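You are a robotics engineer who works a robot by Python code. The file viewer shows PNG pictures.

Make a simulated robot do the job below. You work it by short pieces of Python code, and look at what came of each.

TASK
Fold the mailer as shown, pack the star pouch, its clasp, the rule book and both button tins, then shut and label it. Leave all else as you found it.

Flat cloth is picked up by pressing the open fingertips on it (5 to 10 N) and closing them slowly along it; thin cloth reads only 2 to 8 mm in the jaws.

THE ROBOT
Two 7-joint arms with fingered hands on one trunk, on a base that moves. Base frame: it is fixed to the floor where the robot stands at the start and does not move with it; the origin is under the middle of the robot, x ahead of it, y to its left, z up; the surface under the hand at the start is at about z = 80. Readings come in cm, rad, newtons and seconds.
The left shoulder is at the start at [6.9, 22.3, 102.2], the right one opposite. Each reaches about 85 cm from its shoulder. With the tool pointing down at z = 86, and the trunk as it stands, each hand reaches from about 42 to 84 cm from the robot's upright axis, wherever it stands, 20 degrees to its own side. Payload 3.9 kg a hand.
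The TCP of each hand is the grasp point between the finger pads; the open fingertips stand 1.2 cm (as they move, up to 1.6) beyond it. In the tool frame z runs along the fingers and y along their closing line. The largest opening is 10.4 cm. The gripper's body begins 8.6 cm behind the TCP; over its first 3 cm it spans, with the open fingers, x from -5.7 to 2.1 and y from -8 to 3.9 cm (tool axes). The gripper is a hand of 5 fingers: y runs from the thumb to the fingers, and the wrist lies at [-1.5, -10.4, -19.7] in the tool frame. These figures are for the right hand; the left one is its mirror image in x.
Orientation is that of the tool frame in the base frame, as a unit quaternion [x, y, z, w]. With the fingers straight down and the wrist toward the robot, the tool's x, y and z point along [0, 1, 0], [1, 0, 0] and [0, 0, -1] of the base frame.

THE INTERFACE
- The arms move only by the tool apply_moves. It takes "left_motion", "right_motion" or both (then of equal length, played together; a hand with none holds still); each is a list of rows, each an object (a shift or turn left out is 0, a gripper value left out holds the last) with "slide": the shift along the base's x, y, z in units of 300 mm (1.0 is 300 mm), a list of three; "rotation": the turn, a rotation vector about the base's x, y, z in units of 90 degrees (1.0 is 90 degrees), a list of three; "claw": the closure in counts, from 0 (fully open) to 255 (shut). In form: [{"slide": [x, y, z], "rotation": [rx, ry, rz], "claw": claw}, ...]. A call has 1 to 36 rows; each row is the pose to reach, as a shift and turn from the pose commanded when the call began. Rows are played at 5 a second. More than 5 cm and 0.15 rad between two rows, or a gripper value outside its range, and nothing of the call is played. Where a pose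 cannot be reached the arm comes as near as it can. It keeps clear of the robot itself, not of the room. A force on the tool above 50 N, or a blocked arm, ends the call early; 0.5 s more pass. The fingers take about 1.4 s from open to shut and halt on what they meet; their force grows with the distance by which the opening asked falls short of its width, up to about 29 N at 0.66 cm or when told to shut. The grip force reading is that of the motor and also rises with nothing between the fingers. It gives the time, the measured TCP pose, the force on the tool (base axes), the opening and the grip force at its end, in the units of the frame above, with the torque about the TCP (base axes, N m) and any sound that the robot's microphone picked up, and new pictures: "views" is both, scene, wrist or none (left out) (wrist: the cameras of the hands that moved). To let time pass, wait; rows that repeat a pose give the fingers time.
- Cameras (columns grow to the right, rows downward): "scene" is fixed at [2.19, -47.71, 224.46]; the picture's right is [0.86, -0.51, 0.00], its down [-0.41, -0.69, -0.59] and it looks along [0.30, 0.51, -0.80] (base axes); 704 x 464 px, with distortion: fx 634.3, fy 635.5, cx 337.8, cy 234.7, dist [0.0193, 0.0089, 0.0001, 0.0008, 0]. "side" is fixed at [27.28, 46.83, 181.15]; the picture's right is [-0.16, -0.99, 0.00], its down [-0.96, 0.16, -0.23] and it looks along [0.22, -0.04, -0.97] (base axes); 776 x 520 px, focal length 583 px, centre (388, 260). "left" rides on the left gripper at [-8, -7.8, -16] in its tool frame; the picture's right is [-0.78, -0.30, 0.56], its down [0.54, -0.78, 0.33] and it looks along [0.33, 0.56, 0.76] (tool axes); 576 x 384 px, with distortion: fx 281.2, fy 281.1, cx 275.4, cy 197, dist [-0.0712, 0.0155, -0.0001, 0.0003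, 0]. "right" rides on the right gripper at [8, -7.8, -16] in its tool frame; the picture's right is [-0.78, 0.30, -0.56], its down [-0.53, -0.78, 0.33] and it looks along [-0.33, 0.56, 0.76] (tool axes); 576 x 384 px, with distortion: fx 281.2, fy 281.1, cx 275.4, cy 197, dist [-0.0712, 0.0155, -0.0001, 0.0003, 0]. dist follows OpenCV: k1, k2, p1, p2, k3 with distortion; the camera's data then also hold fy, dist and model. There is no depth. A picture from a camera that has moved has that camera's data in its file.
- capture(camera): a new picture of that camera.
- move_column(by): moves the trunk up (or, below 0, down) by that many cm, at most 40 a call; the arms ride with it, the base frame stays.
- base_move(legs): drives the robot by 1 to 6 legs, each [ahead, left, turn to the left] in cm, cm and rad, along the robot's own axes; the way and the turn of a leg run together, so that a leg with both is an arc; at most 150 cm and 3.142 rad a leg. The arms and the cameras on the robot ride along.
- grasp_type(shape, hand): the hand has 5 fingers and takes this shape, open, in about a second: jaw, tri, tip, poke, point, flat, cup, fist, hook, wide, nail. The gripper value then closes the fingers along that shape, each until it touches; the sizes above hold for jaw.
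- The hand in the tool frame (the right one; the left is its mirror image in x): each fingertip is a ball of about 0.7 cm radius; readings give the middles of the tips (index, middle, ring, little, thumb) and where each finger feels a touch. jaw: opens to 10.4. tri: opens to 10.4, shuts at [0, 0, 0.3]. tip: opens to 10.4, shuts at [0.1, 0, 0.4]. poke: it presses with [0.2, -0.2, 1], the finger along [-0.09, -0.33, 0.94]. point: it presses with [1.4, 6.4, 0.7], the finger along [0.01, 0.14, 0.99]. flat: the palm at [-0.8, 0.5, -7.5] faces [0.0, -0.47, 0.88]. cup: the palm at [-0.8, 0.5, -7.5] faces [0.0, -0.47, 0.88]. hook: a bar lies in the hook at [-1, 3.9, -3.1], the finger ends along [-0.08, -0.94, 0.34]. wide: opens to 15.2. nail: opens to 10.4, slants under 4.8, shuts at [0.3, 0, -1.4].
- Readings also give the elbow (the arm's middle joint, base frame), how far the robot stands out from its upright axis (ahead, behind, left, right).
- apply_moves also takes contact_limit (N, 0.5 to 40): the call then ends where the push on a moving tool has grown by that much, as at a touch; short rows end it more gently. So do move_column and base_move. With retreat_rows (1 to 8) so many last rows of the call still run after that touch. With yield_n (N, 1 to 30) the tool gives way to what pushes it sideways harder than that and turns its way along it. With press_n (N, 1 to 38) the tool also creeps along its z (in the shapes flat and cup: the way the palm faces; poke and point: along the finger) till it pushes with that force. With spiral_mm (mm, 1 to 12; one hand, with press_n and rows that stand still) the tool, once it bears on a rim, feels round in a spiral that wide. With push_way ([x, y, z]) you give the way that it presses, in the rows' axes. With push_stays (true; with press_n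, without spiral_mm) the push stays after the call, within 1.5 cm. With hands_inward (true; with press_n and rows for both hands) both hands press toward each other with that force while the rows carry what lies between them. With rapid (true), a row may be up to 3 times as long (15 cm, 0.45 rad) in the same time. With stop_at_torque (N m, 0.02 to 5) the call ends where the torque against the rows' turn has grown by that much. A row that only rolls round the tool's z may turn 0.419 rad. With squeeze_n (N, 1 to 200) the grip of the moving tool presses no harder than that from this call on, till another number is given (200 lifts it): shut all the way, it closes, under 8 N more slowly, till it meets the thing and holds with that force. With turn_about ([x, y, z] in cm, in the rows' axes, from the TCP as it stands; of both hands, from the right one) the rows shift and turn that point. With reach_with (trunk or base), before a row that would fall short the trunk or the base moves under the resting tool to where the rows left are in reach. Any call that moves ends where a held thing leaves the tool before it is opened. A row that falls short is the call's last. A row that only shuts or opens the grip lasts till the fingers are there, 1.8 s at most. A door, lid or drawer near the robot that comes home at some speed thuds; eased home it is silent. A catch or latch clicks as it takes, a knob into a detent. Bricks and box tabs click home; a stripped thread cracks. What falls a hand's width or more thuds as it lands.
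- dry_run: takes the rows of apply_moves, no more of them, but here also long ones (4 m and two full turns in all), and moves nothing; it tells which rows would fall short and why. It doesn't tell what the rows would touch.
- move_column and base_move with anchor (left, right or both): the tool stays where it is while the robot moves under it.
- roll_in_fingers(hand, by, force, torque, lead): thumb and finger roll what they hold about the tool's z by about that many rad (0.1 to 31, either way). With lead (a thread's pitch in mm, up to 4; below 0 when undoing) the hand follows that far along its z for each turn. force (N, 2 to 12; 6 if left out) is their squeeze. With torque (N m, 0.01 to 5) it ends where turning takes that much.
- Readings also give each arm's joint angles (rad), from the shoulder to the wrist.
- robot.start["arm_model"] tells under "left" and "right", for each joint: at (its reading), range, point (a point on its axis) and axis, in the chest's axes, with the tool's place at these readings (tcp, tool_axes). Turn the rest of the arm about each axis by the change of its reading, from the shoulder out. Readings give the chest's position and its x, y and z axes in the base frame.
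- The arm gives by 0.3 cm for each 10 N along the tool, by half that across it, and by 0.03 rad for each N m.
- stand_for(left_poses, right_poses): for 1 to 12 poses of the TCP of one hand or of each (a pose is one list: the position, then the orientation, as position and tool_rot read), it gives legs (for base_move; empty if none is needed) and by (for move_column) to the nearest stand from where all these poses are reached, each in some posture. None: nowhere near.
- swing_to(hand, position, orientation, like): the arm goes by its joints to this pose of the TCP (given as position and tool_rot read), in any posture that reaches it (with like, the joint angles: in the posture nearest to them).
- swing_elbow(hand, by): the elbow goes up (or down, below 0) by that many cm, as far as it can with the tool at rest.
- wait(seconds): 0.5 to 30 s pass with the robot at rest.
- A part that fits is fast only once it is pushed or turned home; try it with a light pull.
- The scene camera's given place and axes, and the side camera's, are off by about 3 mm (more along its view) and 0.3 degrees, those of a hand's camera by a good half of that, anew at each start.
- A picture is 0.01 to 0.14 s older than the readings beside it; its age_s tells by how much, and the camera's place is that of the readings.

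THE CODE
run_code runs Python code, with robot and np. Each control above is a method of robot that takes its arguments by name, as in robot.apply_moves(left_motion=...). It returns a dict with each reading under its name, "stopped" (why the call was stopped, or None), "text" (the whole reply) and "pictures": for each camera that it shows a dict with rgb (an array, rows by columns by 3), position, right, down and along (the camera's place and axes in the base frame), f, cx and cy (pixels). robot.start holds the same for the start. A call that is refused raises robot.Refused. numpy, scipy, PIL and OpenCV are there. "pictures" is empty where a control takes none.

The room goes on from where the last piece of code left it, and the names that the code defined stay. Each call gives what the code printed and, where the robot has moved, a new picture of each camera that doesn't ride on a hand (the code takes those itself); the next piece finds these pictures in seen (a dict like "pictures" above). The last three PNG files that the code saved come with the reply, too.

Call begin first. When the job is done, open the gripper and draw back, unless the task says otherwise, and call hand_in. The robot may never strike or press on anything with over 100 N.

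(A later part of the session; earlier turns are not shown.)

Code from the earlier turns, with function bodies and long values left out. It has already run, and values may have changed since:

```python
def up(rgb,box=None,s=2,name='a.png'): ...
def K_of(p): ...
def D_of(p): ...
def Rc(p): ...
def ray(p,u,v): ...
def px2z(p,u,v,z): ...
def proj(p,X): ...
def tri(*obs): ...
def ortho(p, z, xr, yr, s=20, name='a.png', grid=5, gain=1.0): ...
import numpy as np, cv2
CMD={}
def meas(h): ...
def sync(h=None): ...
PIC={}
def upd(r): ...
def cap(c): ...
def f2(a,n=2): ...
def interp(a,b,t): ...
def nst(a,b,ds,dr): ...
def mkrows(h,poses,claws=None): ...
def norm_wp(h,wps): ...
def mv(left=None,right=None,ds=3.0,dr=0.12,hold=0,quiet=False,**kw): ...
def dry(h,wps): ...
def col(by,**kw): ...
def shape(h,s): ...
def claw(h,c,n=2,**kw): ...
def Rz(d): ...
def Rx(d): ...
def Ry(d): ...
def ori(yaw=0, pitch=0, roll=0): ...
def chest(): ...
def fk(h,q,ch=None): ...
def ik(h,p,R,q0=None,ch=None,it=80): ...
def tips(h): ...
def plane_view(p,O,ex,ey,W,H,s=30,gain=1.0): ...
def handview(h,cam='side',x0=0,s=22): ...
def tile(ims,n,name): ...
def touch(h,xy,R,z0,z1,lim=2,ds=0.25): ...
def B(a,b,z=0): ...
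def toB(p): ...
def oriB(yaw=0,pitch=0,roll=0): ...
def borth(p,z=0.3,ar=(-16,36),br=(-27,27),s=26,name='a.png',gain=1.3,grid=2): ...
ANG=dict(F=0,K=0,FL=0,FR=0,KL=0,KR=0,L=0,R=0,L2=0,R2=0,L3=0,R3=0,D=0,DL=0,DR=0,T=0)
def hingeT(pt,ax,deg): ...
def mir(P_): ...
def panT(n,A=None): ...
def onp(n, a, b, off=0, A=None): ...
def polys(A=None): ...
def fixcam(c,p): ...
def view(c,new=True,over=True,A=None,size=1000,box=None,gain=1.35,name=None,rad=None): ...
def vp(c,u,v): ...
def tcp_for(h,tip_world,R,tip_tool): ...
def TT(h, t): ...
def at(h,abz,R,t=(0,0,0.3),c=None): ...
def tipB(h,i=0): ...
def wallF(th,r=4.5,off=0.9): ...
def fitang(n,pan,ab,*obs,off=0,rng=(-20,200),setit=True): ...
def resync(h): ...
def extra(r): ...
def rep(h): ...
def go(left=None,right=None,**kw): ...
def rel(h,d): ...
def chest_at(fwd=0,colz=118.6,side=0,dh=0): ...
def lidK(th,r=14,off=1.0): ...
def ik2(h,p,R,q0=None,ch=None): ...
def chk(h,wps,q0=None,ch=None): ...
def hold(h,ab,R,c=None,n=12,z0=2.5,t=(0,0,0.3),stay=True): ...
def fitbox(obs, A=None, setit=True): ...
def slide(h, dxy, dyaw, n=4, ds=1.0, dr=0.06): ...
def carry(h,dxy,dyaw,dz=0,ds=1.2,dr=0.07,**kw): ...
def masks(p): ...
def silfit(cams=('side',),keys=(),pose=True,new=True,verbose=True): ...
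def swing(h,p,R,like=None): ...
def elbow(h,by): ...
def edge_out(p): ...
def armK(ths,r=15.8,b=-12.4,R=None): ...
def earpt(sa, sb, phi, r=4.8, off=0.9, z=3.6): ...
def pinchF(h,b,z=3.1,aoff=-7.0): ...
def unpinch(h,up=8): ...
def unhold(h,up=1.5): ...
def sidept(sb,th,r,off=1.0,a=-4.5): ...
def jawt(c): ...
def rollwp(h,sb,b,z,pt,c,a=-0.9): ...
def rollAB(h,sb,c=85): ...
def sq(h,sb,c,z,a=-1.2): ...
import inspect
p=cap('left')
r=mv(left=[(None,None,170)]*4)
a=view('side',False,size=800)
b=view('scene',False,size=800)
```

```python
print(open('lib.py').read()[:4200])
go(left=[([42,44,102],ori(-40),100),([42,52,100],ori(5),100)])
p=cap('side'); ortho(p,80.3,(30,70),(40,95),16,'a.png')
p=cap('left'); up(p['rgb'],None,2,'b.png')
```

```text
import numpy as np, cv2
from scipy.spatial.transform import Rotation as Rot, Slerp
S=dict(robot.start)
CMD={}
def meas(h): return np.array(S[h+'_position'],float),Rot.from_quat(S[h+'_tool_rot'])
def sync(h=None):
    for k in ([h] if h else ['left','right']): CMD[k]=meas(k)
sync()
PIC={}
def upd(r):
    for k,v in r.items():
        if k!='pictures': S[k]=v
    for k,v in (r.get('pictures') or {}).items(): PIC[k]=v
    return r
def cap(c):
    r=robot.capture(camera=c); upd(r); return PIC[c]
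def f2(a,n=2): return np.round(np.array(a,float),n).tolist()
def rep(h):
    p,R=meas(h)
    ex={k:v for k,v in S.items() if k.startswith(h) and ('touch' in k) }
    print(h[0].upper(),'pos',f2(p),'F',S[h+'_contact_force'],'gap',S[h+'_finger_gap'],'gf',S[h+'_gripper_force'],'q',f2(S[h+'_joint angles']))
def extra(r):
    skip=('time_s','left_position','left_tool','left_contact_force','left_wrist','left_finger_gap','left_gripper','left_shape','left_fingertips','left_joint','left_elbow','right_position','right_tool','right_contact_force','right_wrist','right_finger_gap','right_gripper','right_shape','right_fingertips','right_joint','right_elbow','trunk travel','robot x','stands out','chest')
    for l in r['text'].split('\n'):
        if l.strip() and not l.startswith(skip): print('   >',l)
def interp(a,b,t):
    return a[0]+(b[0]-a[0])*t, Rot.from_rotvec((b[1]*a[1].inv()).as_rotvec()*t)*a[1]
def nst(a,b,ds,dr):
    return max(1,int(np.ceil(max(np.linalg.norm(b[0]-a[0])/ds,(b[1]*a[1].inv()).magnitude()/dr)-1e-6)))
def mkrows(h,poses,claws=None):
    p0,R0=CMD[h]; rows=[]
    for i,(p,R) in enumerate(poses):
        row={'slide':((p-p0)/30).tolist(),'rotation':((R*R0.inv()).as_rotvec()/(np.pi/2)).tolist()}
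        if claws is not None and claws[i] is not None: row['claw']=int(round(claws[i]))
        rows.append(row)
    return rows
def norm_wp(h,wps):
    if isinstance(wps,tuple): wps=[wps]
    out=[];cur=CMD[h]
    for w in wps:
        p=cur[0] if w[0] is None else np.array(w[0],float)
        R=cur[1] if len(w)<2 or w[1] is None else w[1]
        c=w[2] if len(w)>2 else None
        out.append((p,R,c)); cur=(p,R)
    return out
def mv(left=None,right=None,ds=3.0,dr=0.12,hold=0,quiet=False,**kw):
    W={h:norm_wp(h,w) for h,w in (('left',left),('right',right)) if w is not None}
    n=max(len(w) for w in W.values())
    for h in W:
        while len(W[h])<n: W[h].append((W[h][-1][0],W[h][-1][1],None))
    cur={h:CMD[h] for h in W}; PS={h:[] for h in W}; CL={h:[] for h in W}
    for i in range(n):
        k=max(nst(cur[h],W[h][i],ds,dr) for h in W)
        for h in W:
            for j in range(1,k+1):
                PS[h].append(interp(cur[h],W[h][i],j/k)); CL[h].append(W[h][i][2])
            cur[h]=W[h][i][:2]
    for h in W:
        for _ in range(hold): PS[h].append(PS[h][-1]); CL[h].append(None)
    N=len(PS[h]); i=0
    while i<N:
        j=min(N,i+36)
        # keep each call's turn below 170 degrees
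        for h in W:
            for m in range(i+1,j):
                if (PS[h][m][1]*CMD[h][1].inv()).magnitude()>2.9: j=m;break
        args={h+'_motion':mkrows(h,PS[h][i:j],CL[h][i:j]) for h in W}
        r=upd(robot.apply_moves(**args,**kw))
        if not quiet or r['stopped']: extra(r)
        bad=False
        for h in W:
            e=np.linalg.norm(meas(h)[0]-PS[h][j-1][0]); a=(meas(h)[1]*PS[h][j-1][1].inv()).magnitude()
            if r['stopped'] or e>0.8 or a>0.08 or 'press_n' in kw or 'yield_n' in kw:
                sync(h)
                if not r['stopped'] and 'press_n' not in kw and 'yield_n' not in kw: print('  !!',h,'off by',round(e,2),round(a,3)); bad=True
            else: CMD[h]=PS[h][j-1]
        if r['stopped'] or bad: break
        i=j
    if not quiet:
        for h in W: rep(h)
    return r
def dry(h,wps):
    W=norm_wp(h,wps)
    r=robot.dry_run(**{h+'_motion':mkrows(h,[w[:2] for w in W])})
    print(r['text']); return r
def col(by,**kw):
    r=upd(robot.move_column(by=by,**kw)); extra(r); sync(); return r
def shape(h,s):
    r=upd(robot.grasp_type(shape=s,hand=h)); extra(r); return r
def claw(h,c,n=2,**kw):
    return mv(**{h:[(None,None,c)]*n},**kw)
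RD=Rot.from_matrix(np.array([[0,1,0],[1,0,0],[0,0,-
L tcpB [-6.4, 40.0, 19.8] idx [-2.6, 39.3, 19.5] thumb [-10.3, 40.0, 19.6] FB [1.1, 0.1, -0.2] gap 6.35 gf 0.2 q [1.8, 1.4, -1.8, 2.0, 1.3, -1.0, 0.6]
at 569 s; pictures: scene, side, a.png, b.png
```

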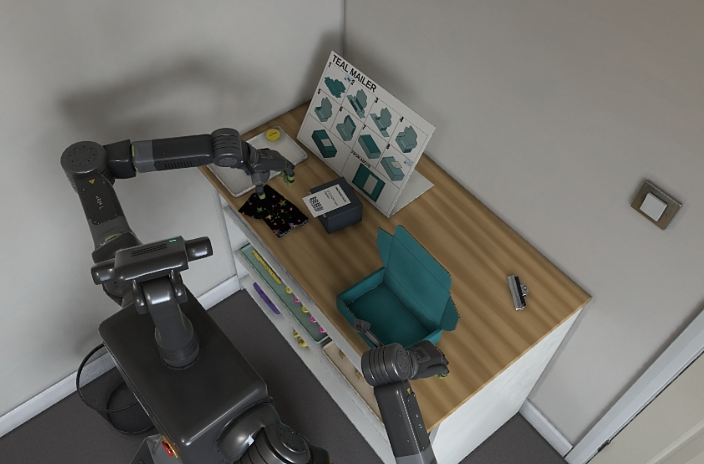

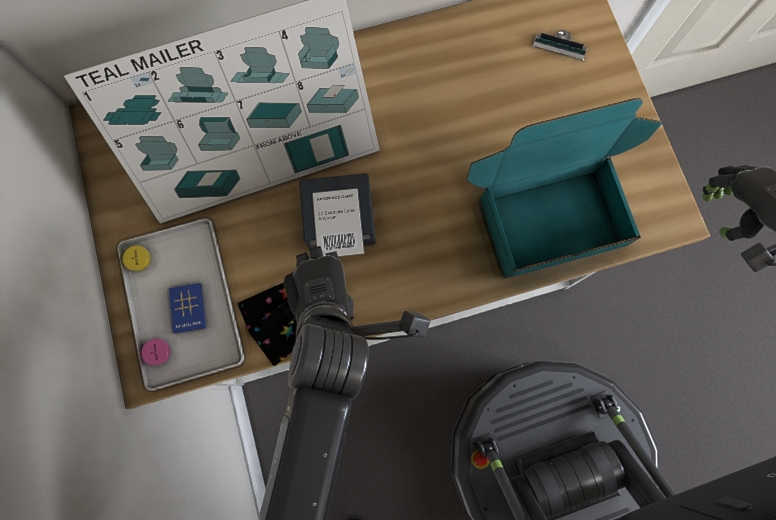

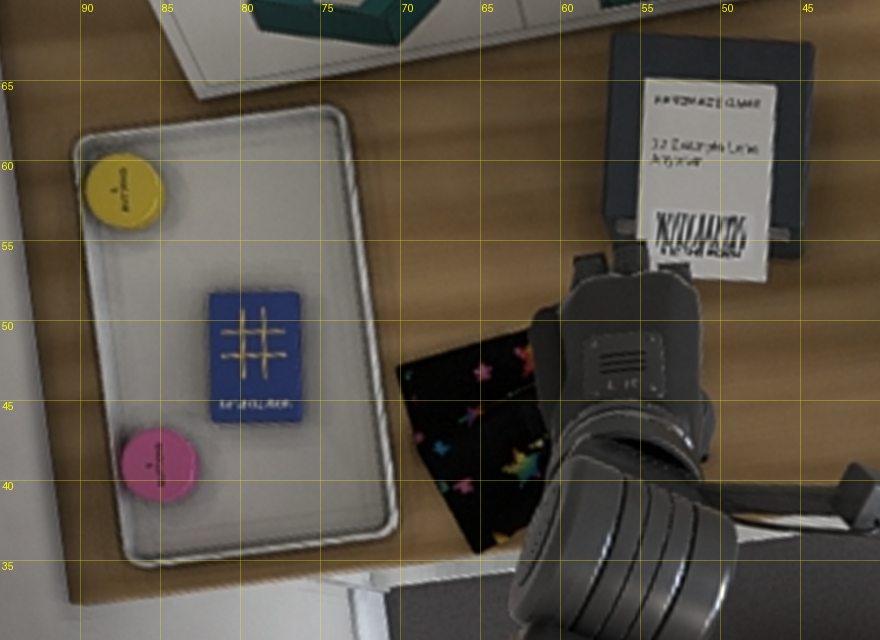

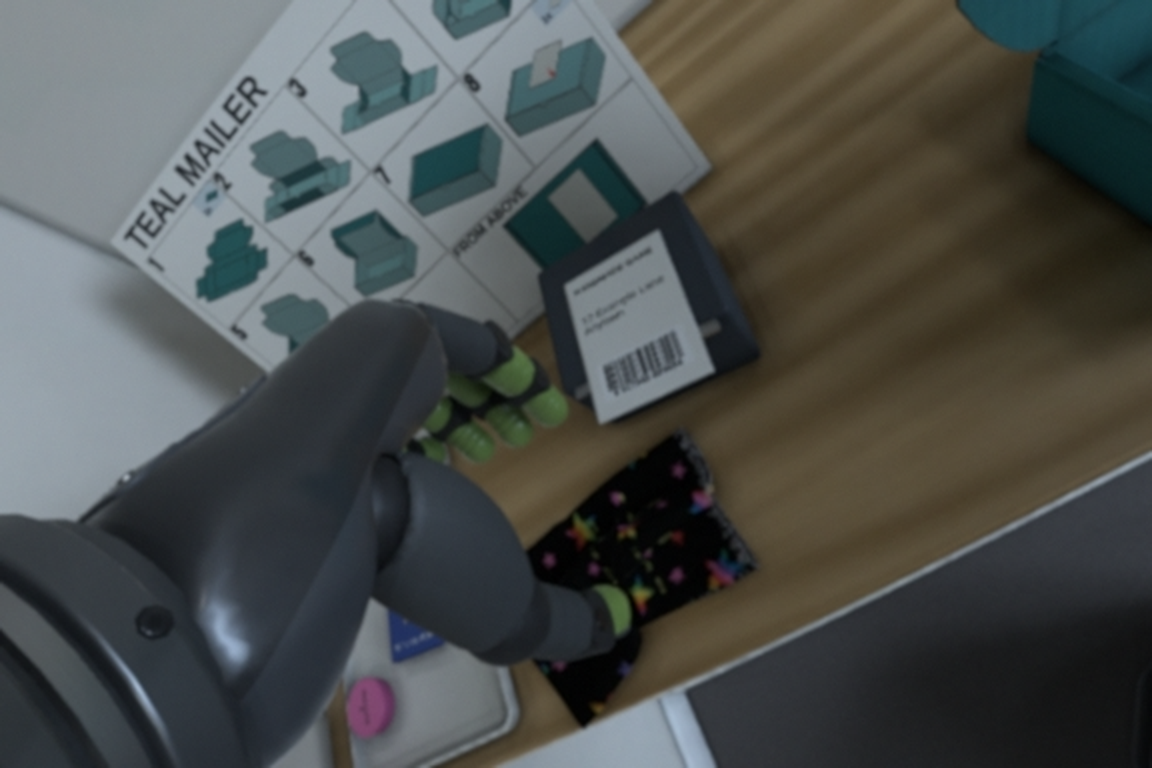

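```python
p=PIC['side']
C=np.array([px2z(p,u,v,80.5) for u,v in [(238,303),(340,263),(353,320),(275,365)]]); print(f2(C,1),f2(C.mean(0),1))
ax=(C[0]+C[3]-C[1]-C[2])/2; yw=np.degrees(np.arctan2(ax[1],ax[0]))-90; print(yw,np.linalg.norm(ax))
c=C.mean(0)
R=ori(12)
go(left=[([c[0]-0.3,c[1]-0.3,95],R,100),([c[0]-0.3,c[1]-0.3,84.5],R,100)])
p=cap('left'); up(np.clip(p['rgb']*1.8,0,255).astype(np.uint8),None,2,'b.png')
```

```text
[[47.0, 70.1, 80.5], [51.3, 51.6, 80.5], [40.9, 50.8, 80.5], [35.4, 65.0, 80.5]] [43.6, 59.4, 80.5]
16.49784765404364 17.092051840179696
L tcpB [-4.4, 46.8, 4.4] idx [-0.6, 46.6, 4.1] thumb [-8.3, 46.4, 4.2] FB [1.2, 0.1, -0.1] gap 6.36 gf 0.1 q [1.6, 1.3, -2.0, 1.6, 1.1, -0.6, 0.7]
at 571 s; pictures: scene, side, b.png
```

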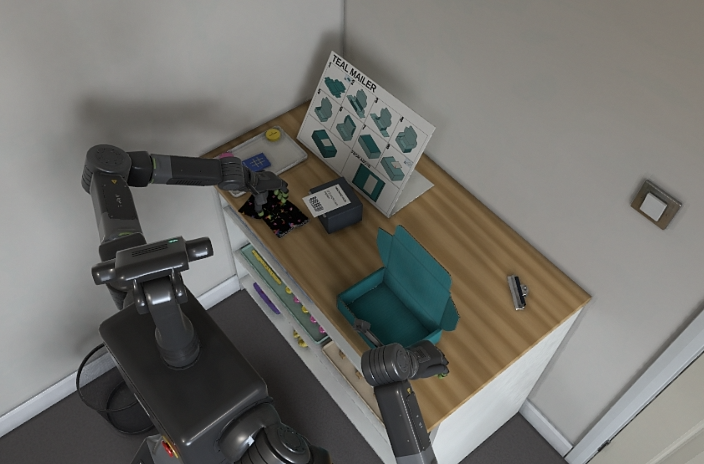

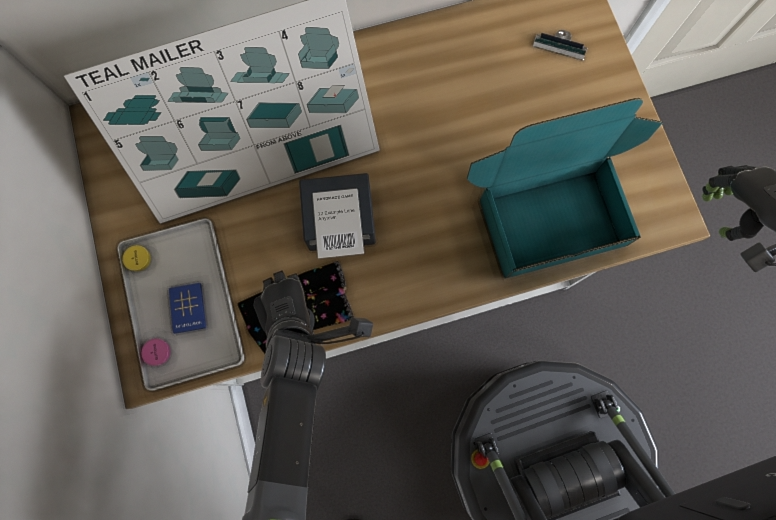

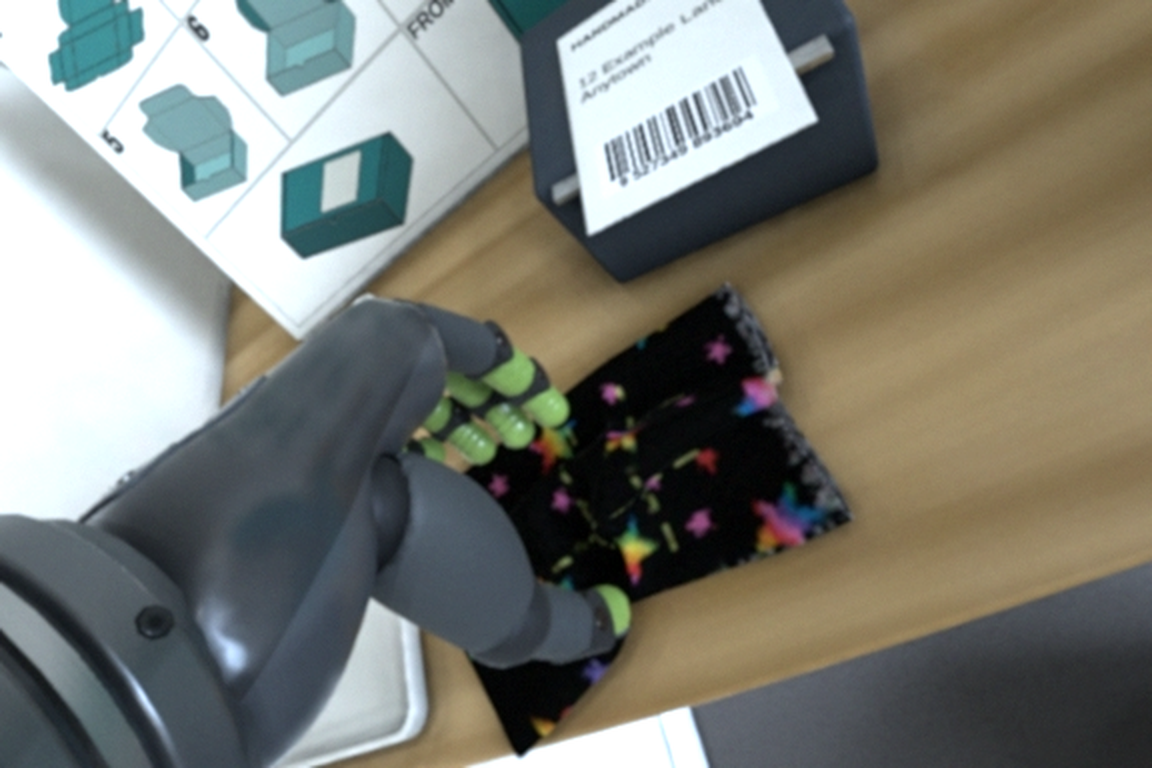

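```python
go(left=[([44.1,59.0,83.0],ori(12),105)],hold=1)
go(left=[([44.1,59.0,80.9],None)],ds=0.3,contact_limit=2.5)
mv(left=[(None,None,105)]*3+[(None,None,c) for c in np.linspace(110,255,16)]+[(None,None,255)]*3,press_n=6,squeeze_n=15)
p0=CMD['left'][0].copy()
go(left=[(p0+[-0.5,0,3],None),(p0+[-2,0,8],None),(p0+[-2.5,0,19],None)],ds=1.2)
p=cap('left'); up(np.clip(p['rgb']*1.8,0,255).astype(np.uint8),None,2,'b.png')
p=cap('scene'); up(np.clip(p['rgb']*1.5,0,255).astype(np.uint8),(190,110,370,260),5,'a.png')
p=cap('right'); up(np.clip(p['rgb']*1.5,0,255).astype(np.uint8),None,2,'c.png')
```

```text
L tcpB [-3.6, 46.7, 3.0] idx [0.2, 46.6, 2.5] thumb [-7.4, 46.3, 2.7] FB [-0.0, 0.8, -0.6] gap 6.13 gf 0.1 q [1.5, 1.3, -2.0, 1.6, 1.1, -0.5, 0.7]
   > stopped in row 7 (left hand): the force on the tool changed by as much as was asked; the commanded pose now lies on the row's line, as far along as the tool got
L tcpB [-3.5, 46.6, 1.2] idx [0.3, 46.4, 0.7] thumb [-7.4, 46.2, 0.9] FB [0.7, -0.7, 2.1] gap 6.11 gf 0.1 q [1.5, 1.2, -2.0, 1.6, 1.0, -0.5, 0.8]
   > left_mean force: [0.42, 0.35, 5.66]
   > right_mean force: [0.05, -0.04, 0.05]
L tcpB [-3.5, 46.7, 1.1] idx [-2.4, 46.1, 0.8] thumb [-4.0, 46.5, 1.0] FB [-0.6, 0.5, 6.3] gap 0.65 gf 14.9 q [1.5, 1.2, -2.0, 1.6, 1.0, -0.5, 0.8]
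L tcpB [-6.2, 47.0, 19.8] idx [-5.2, 46.5, 19.3] thumb [-6.7, 46.8, 19.7] FB [0.4, 0.1, -0.1] gap 0.51 gf 14.7 q [1.8, 1.5, -1.7, 1.8, 1.3, -1.0, 0.5]
at 587 s; pictures: scene, side, b.png, a.png, c.png
```

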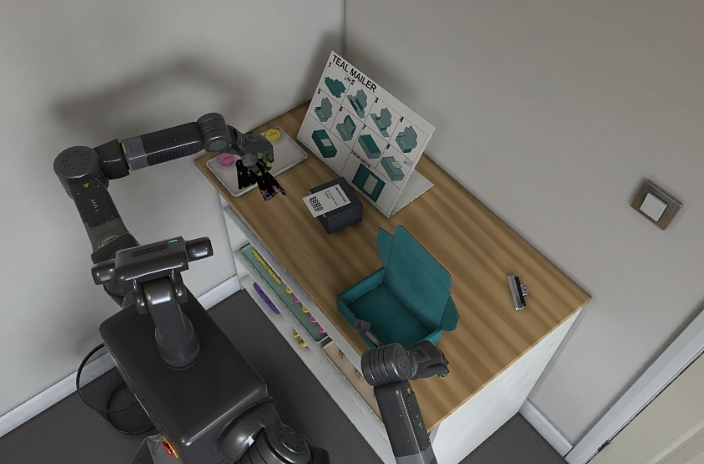

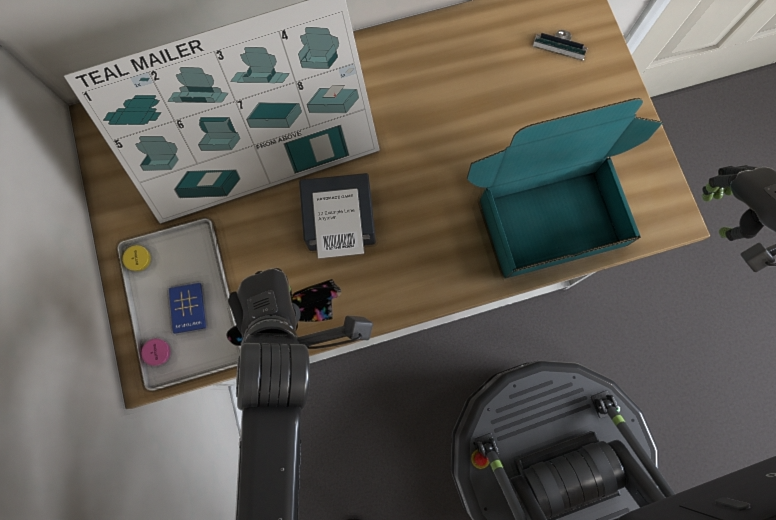

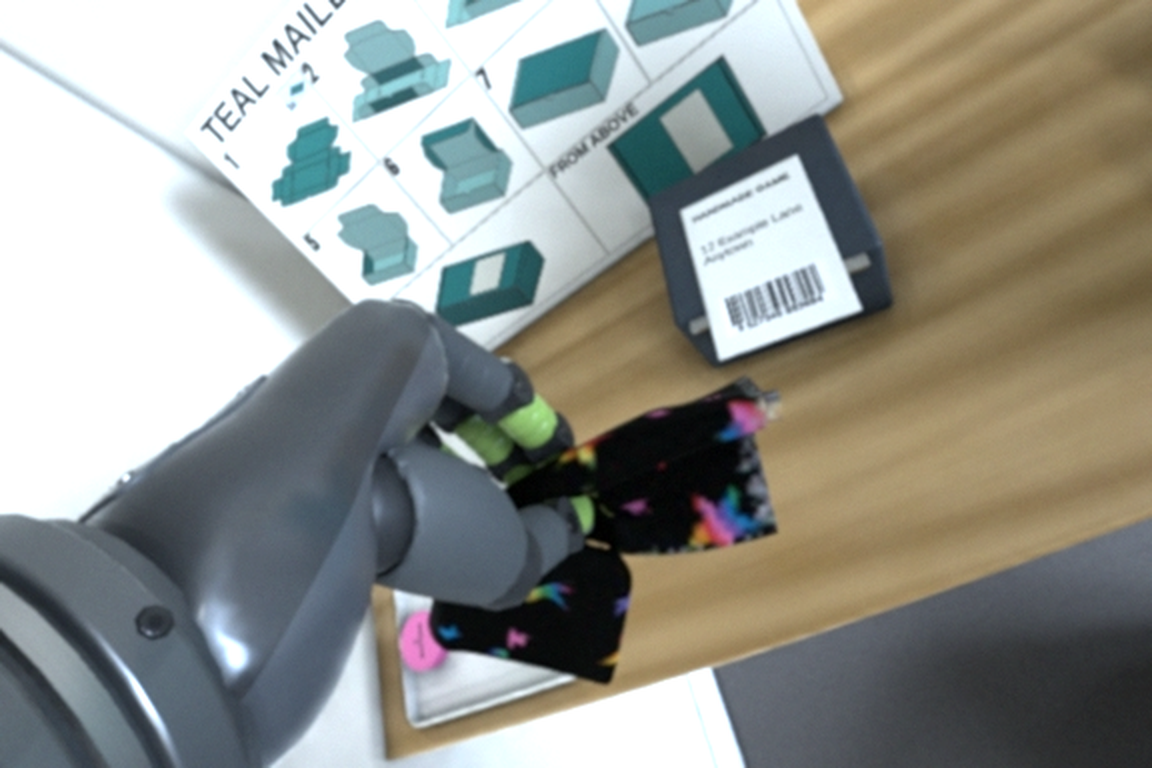

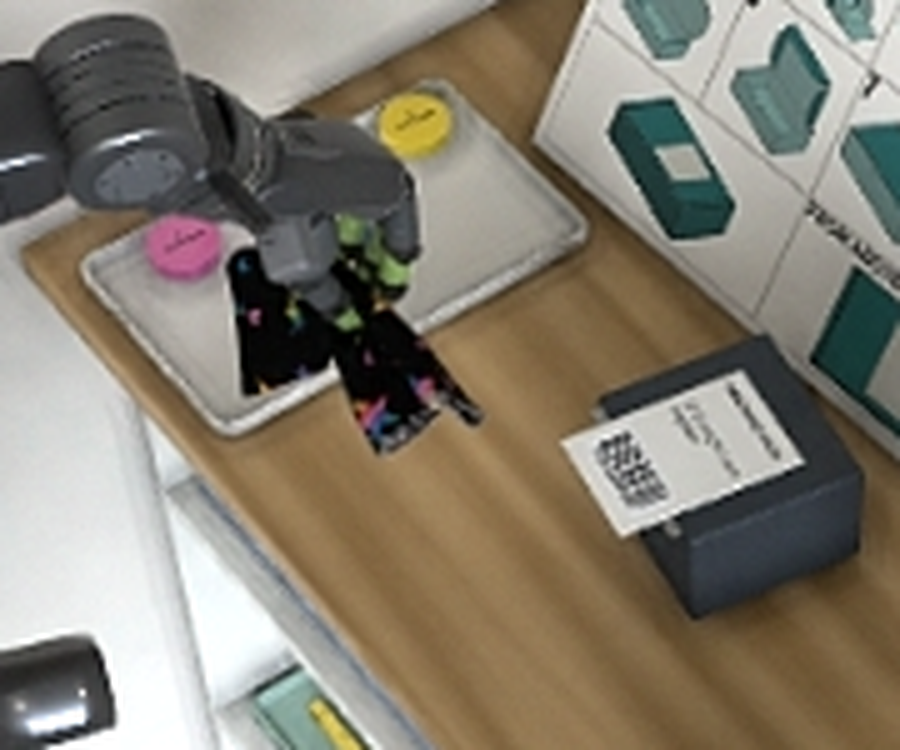

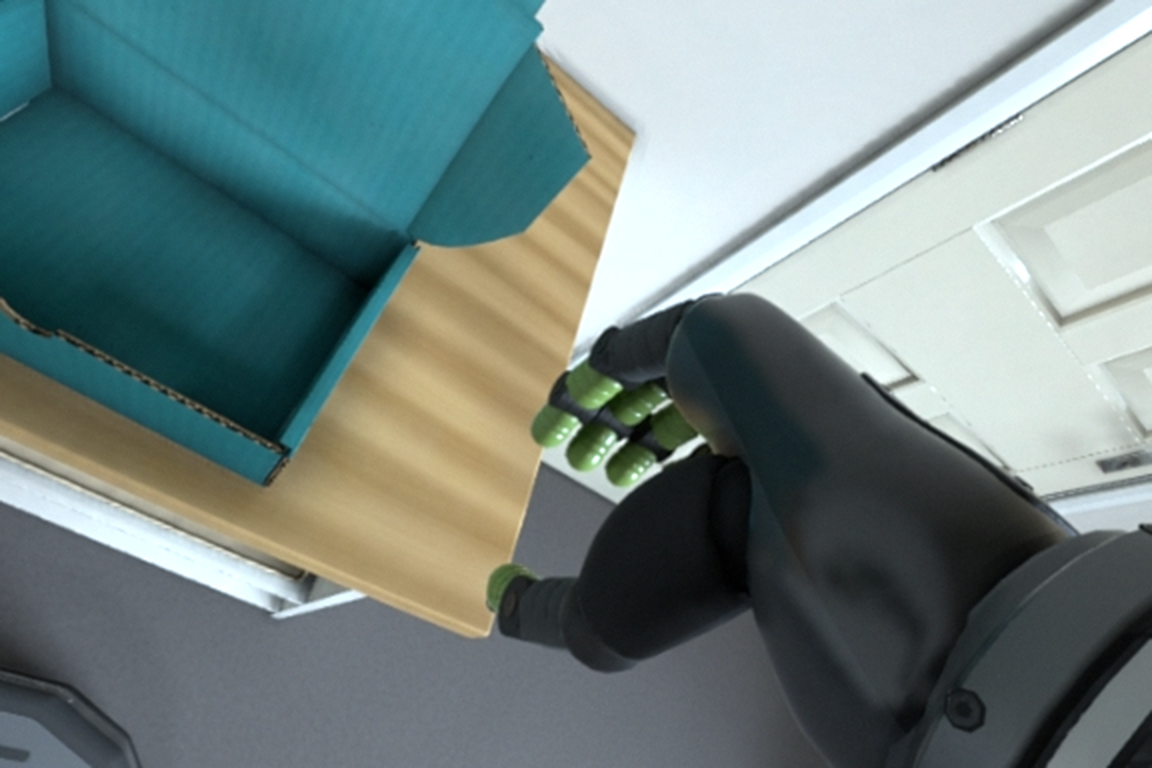

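```python
go(right=[(CMD['right'][0]+[2,-10,0],None)])
go(left=[(B(-3,25,18),oriB(0,0)),(B(-1.5,8,17),oriB(-4,0)),(B(0.2,0,13.5),oriB(-4,0))],ds=2,hold=2)
view('left',name='b.png',gain=1.8); view('side',name='a.png',size=800); view('right',name='c.png',gain=1.8)
```

```text
R tcpB [-7.9, -29.3, 17.2] idx [-5.0, -28.8, 16.9] thumb [-10.8, -29.2, 16.8] FB [-0.9, -0.0, -0.1] gap 4.4 gf 0.0 q [0.4, 1.2, -0.4, 2.3, 0.8, -1.5, 0.9]
   > left_mean force: [-0.03, -0.26, -0.05]
   > right_mean force: [0.0, 0.06, -0.03]
L tcpB [0.3, -0.1, 13.5] idx [1.2, -0.8, 13.1] thumb [-0.2, -0.2, 13.4] FB [0.8, 0.6, 0.0] gap 0.51 gf 15.4 q [1.6, 0.3, -1.8, 1.7, 0.9, -1.2, 1.5]
at 596 s; pictures: scene, side, b.png, a.png, c.png
```

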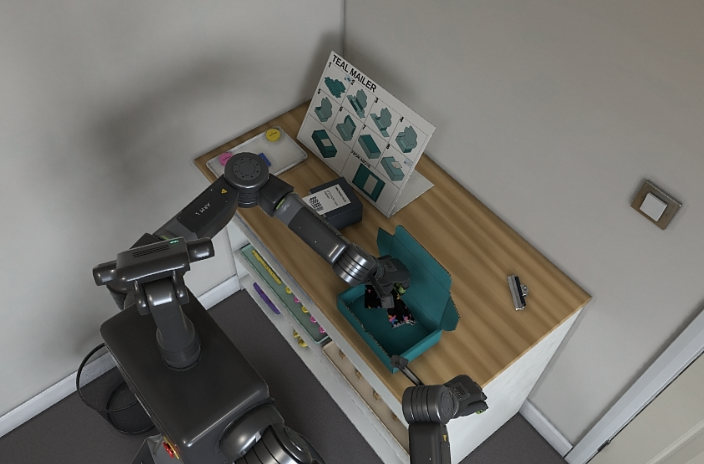

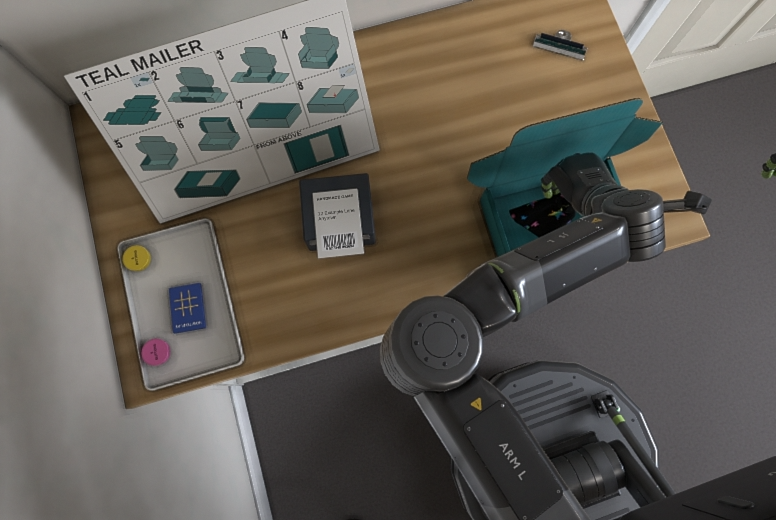

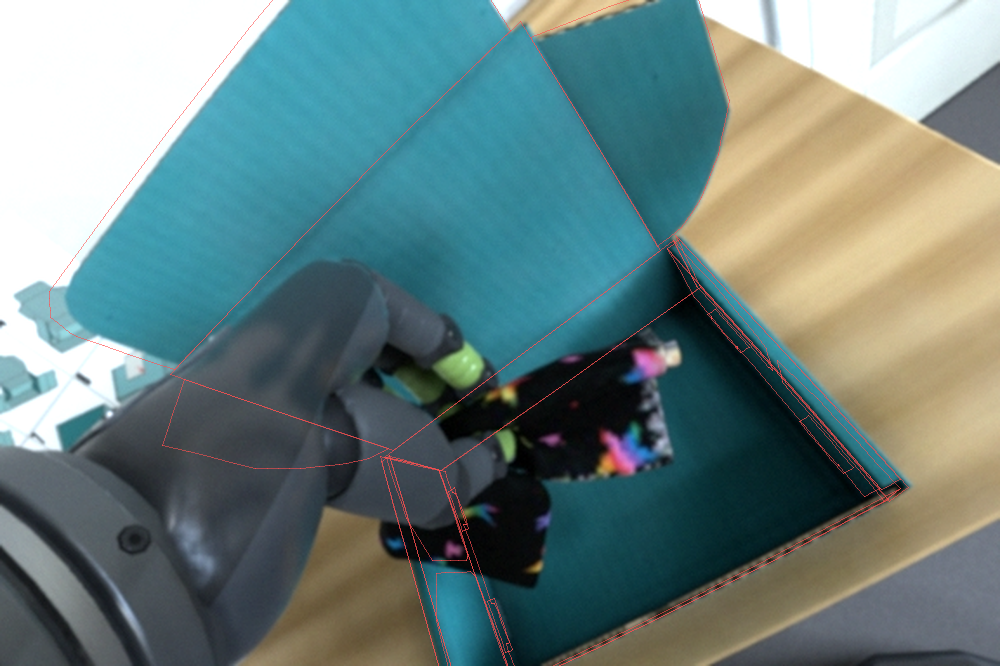

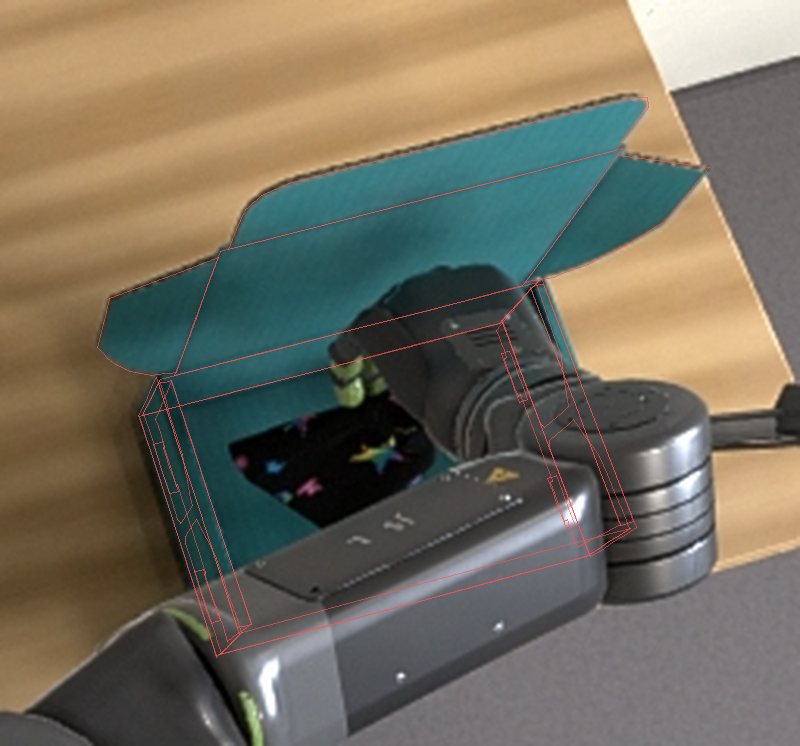

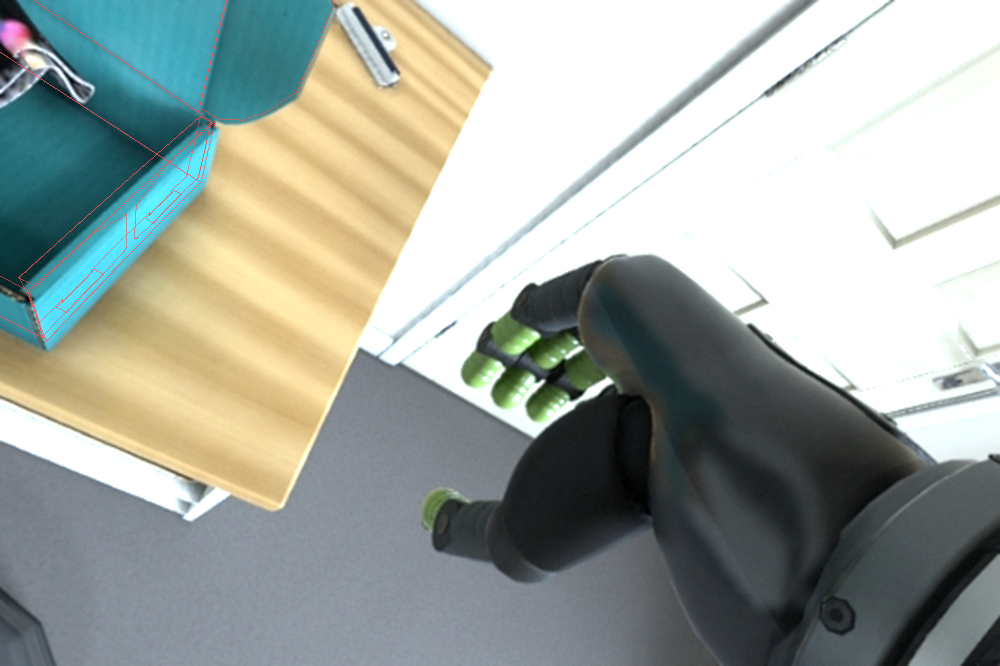

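```python
def T_(*o):
    r=tri(*o); 
    X=r[0] if isinstance(r,tuple) else r
    print(f2(toB(X),1), r[1] if isinstance(r,tuple) else '')
    return X
T_(vp('side',230,445),vp('left',380,535))
T_(vp('left',678,352),vp('right',36,60))
go(left=[(B(0.2,0,8),None)],ds=1.5)
view('left',name='b.png',gain=1.8); view('side',name='a.png',size=800)
```

```text
[1.5, 9.6, 10.1] [0.31246456347251356, 0.31246456347251567]
[-1.0, -7.5, 13.0] [0.14916510479008893, 0.14916510479007672]
L tcpB [0.3, -0.1, 8.0] idx [1.2, -0.7, 7.6] thumb [-0.2, -0.1, 7.9] FB [0.8, 0.4, 0.1] gap 0.51 gf 14.8 q [1.5, 0.3, -1.8, 1.7, 0.8, -1.2, 1.5]
at 597 s; pictures: scene, side, b.png, a.png
```

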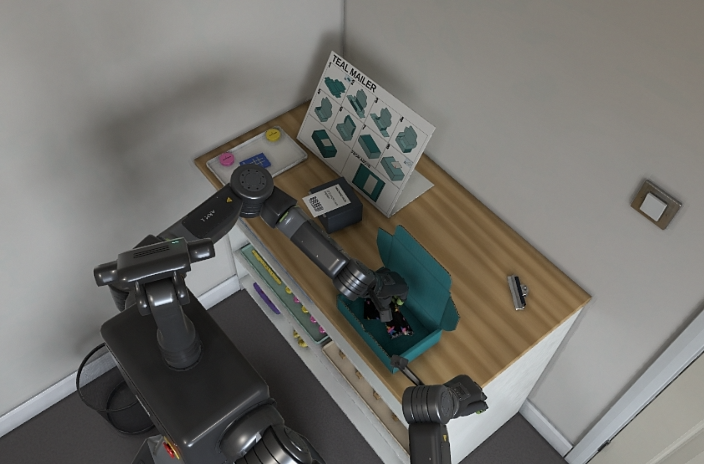

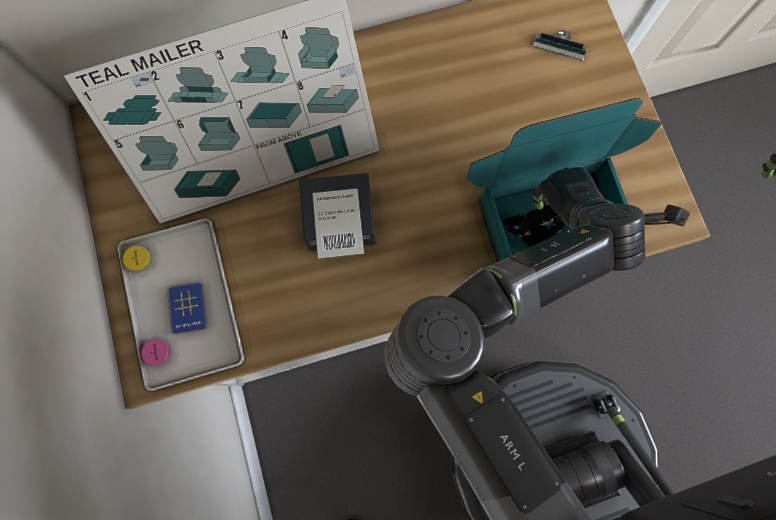

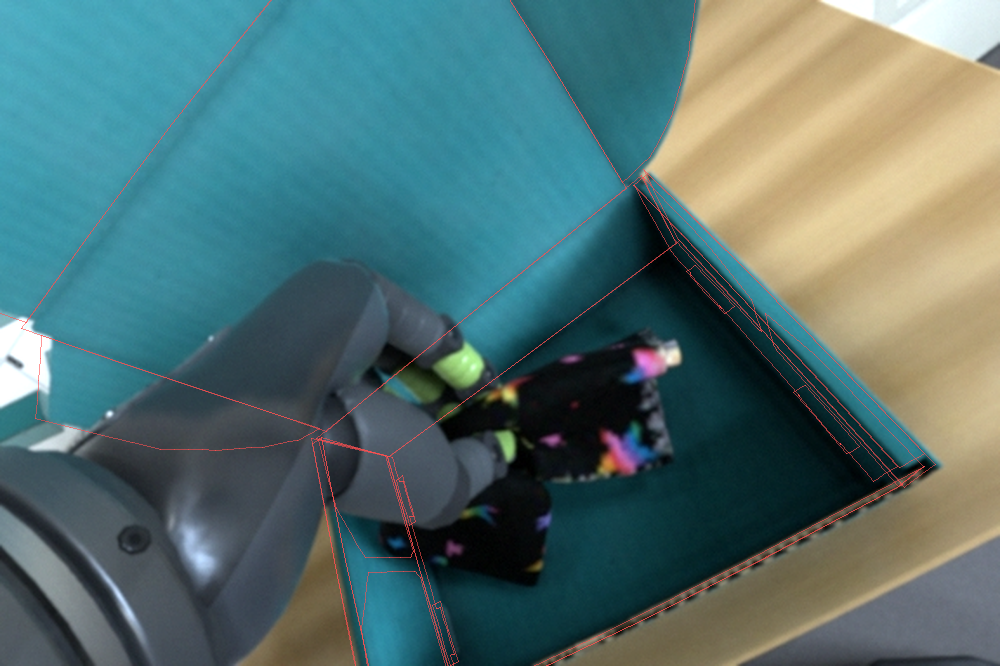

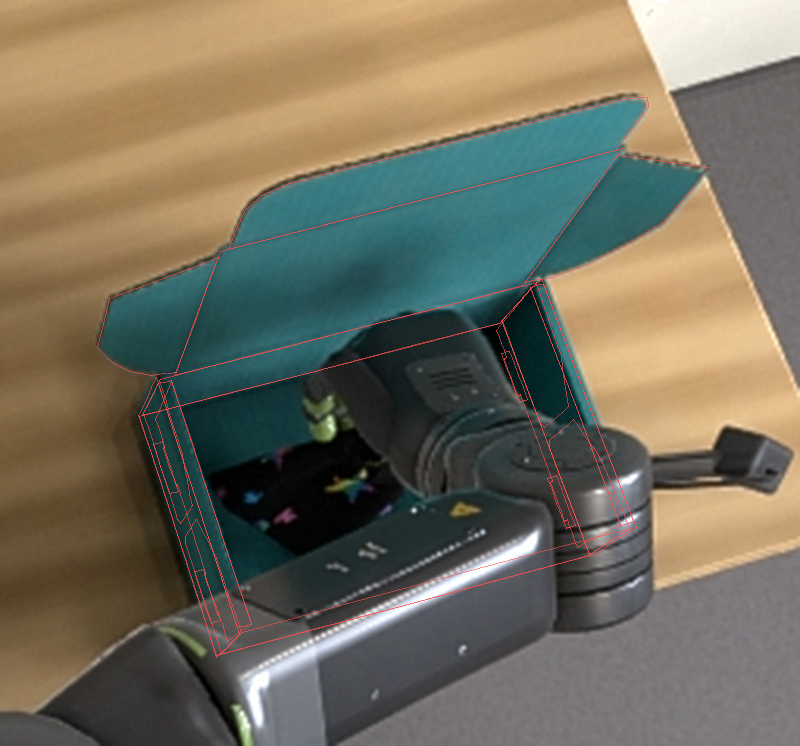

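```python
go(left=[(B(0.1,-1.2,6),oriB(-2,0)),(B(0.1,-1.2,2.2),None)],ds=1.0)
go(left=[(B(0.1,-1.2,1.2),None)],ds=0.3,contact_limit=2.0)
mv(left=[(None,None,c) for c in np.linspace(245,100,12)]+[(None,None,100)]*2)
go(left=[(B(0.0,-1.2,5),None),(B(-1.5,-1.2,12),None)],ds=1.5)
view('left',name='b.png',gain=2.2,over=False)
go(left=[(B(-4,20,17),oriB(-10,0))])
view('side',name='a.png',size=800,gain=1.8)
```

```text
L tcpB [0.2, -1.4, 2.3] idx [1.1, -2.0, 1.9] thumb [-0.3, -1.5, 2.3] FB [-0.0, -0.1, -0.1] gap 0.51 gf 14.7 q [1.4, 0.2, -1.9, 1.6, 0.7, -1.2, 1.6]
   > stopped in row 4 (left hand): the force on the tool changed by as much as was asked; the commanded pose now lies on the row's line, as far along as the tool got
L tcpB [0.2, -1.3, 1.6] idx [1.1, -1.9, 1.1] thumb [-0.3, -1.4, 1.5] FB [-0.0, -0.2, 2.1] gap 0.51 gf 14.9 q [1.4, 0.2, -1.9, 1.6, 0.7, -1.1, 1.6]
   > left_mean force: [-0.15, -0.08, 1.16]
   > right_mean force: [-0.02, -0.14, 0.05]
L tcpB [0.2, -1.3, 1.6] idx [4.1, -2.1, 1.2] thumb [-3.7, -1.2, 1.3] FB [0.0, 0.4, 1.6] gap 6.4 gf 0.1 q [1.4, 0.2, -1.9, 1.6, 0.7, -1.1, 1.6]
L tcpB [-1.5, -1.2, 12.0] idx [2.4, -2.0, 11.6] thumb [-5.3, -1.1, 11.7] FB [0.3, 0.9, 0.3] gap 6.31 gf 0.1 q [1.6, 0.3, -1.8, 1.8, 0.9, -1.3, 1.6]
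L tcpB [-4.2, 20.1, 17.0] idx [-0.4, 18.9, 16.6] thumb [-8.0, 20.7, 16.7] FB [0.5, 0.6, 0.1] gap 6.32 gf 0.1 q [1.8, 1.0, -1.8, 2.1, 1.0, -1.0, 1.1]
at 611 s; pictures: scene, side, b.png, a.png
```

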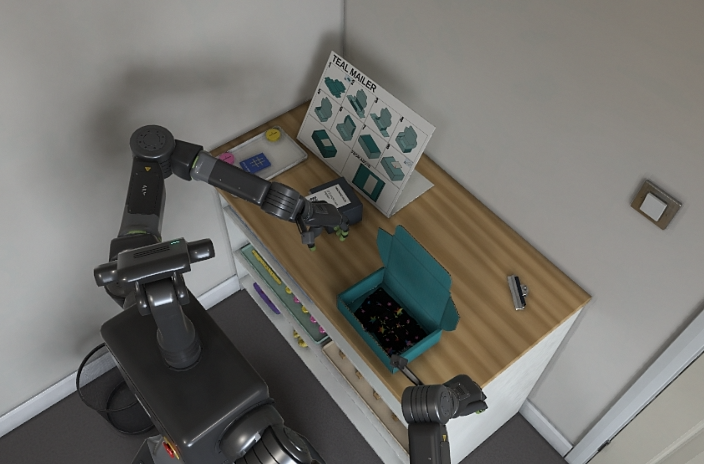

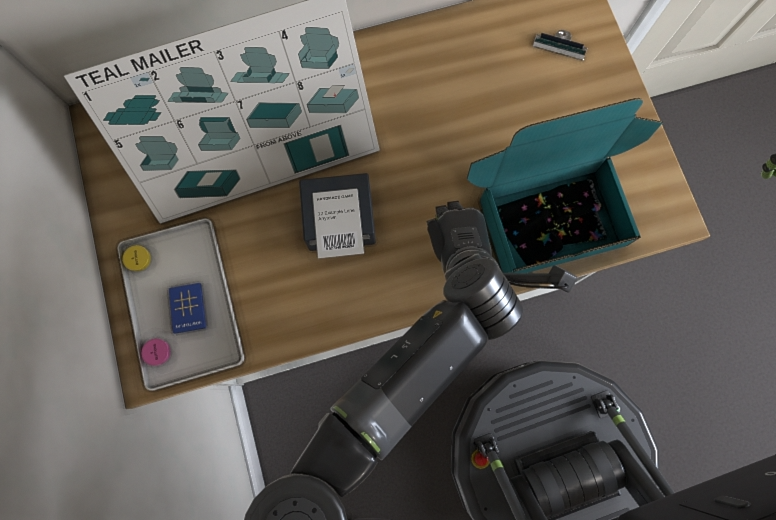

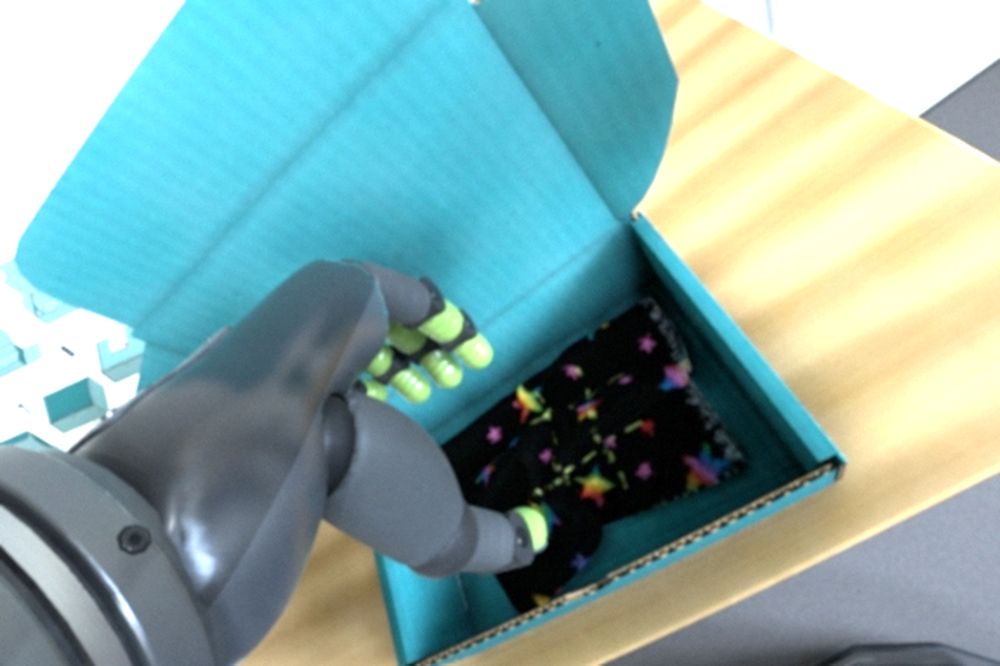

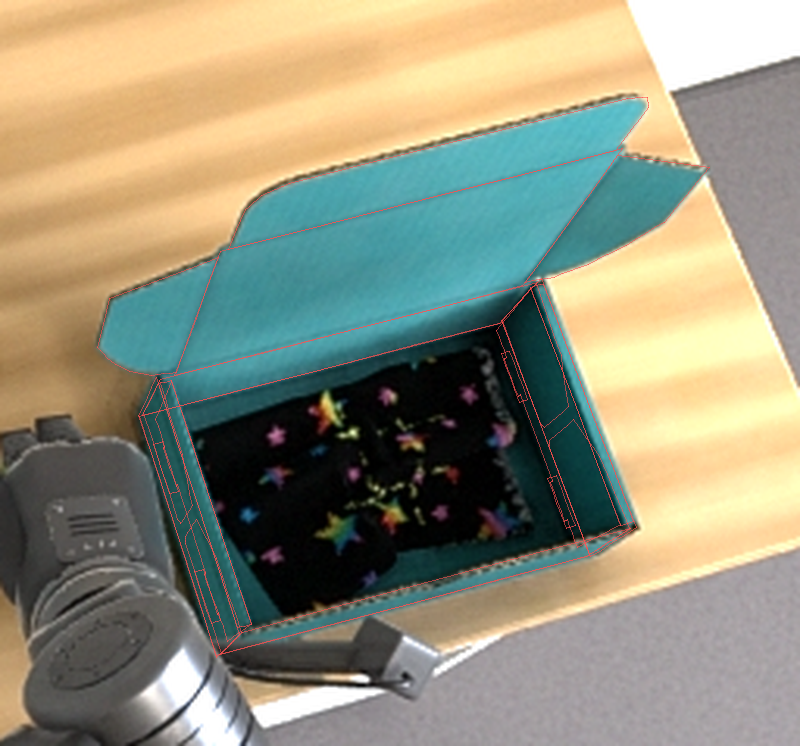

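```python
ps=cap('side'); pr=cap('right'); pc=fixcam('scene',cap('scene'))
ortho(ps,81.0,(79,95),(-5,12),50,'a.png')
up(pr['rgb'],(180,0,250,60),14,'b.png')
up(np.clip(pc['rgb']*1.3,0,255).astype(np.uint8),(495,268,540,318),18,'c.png')
```

```text
at 611 s; pictures: a.png, b.png, c.png
```

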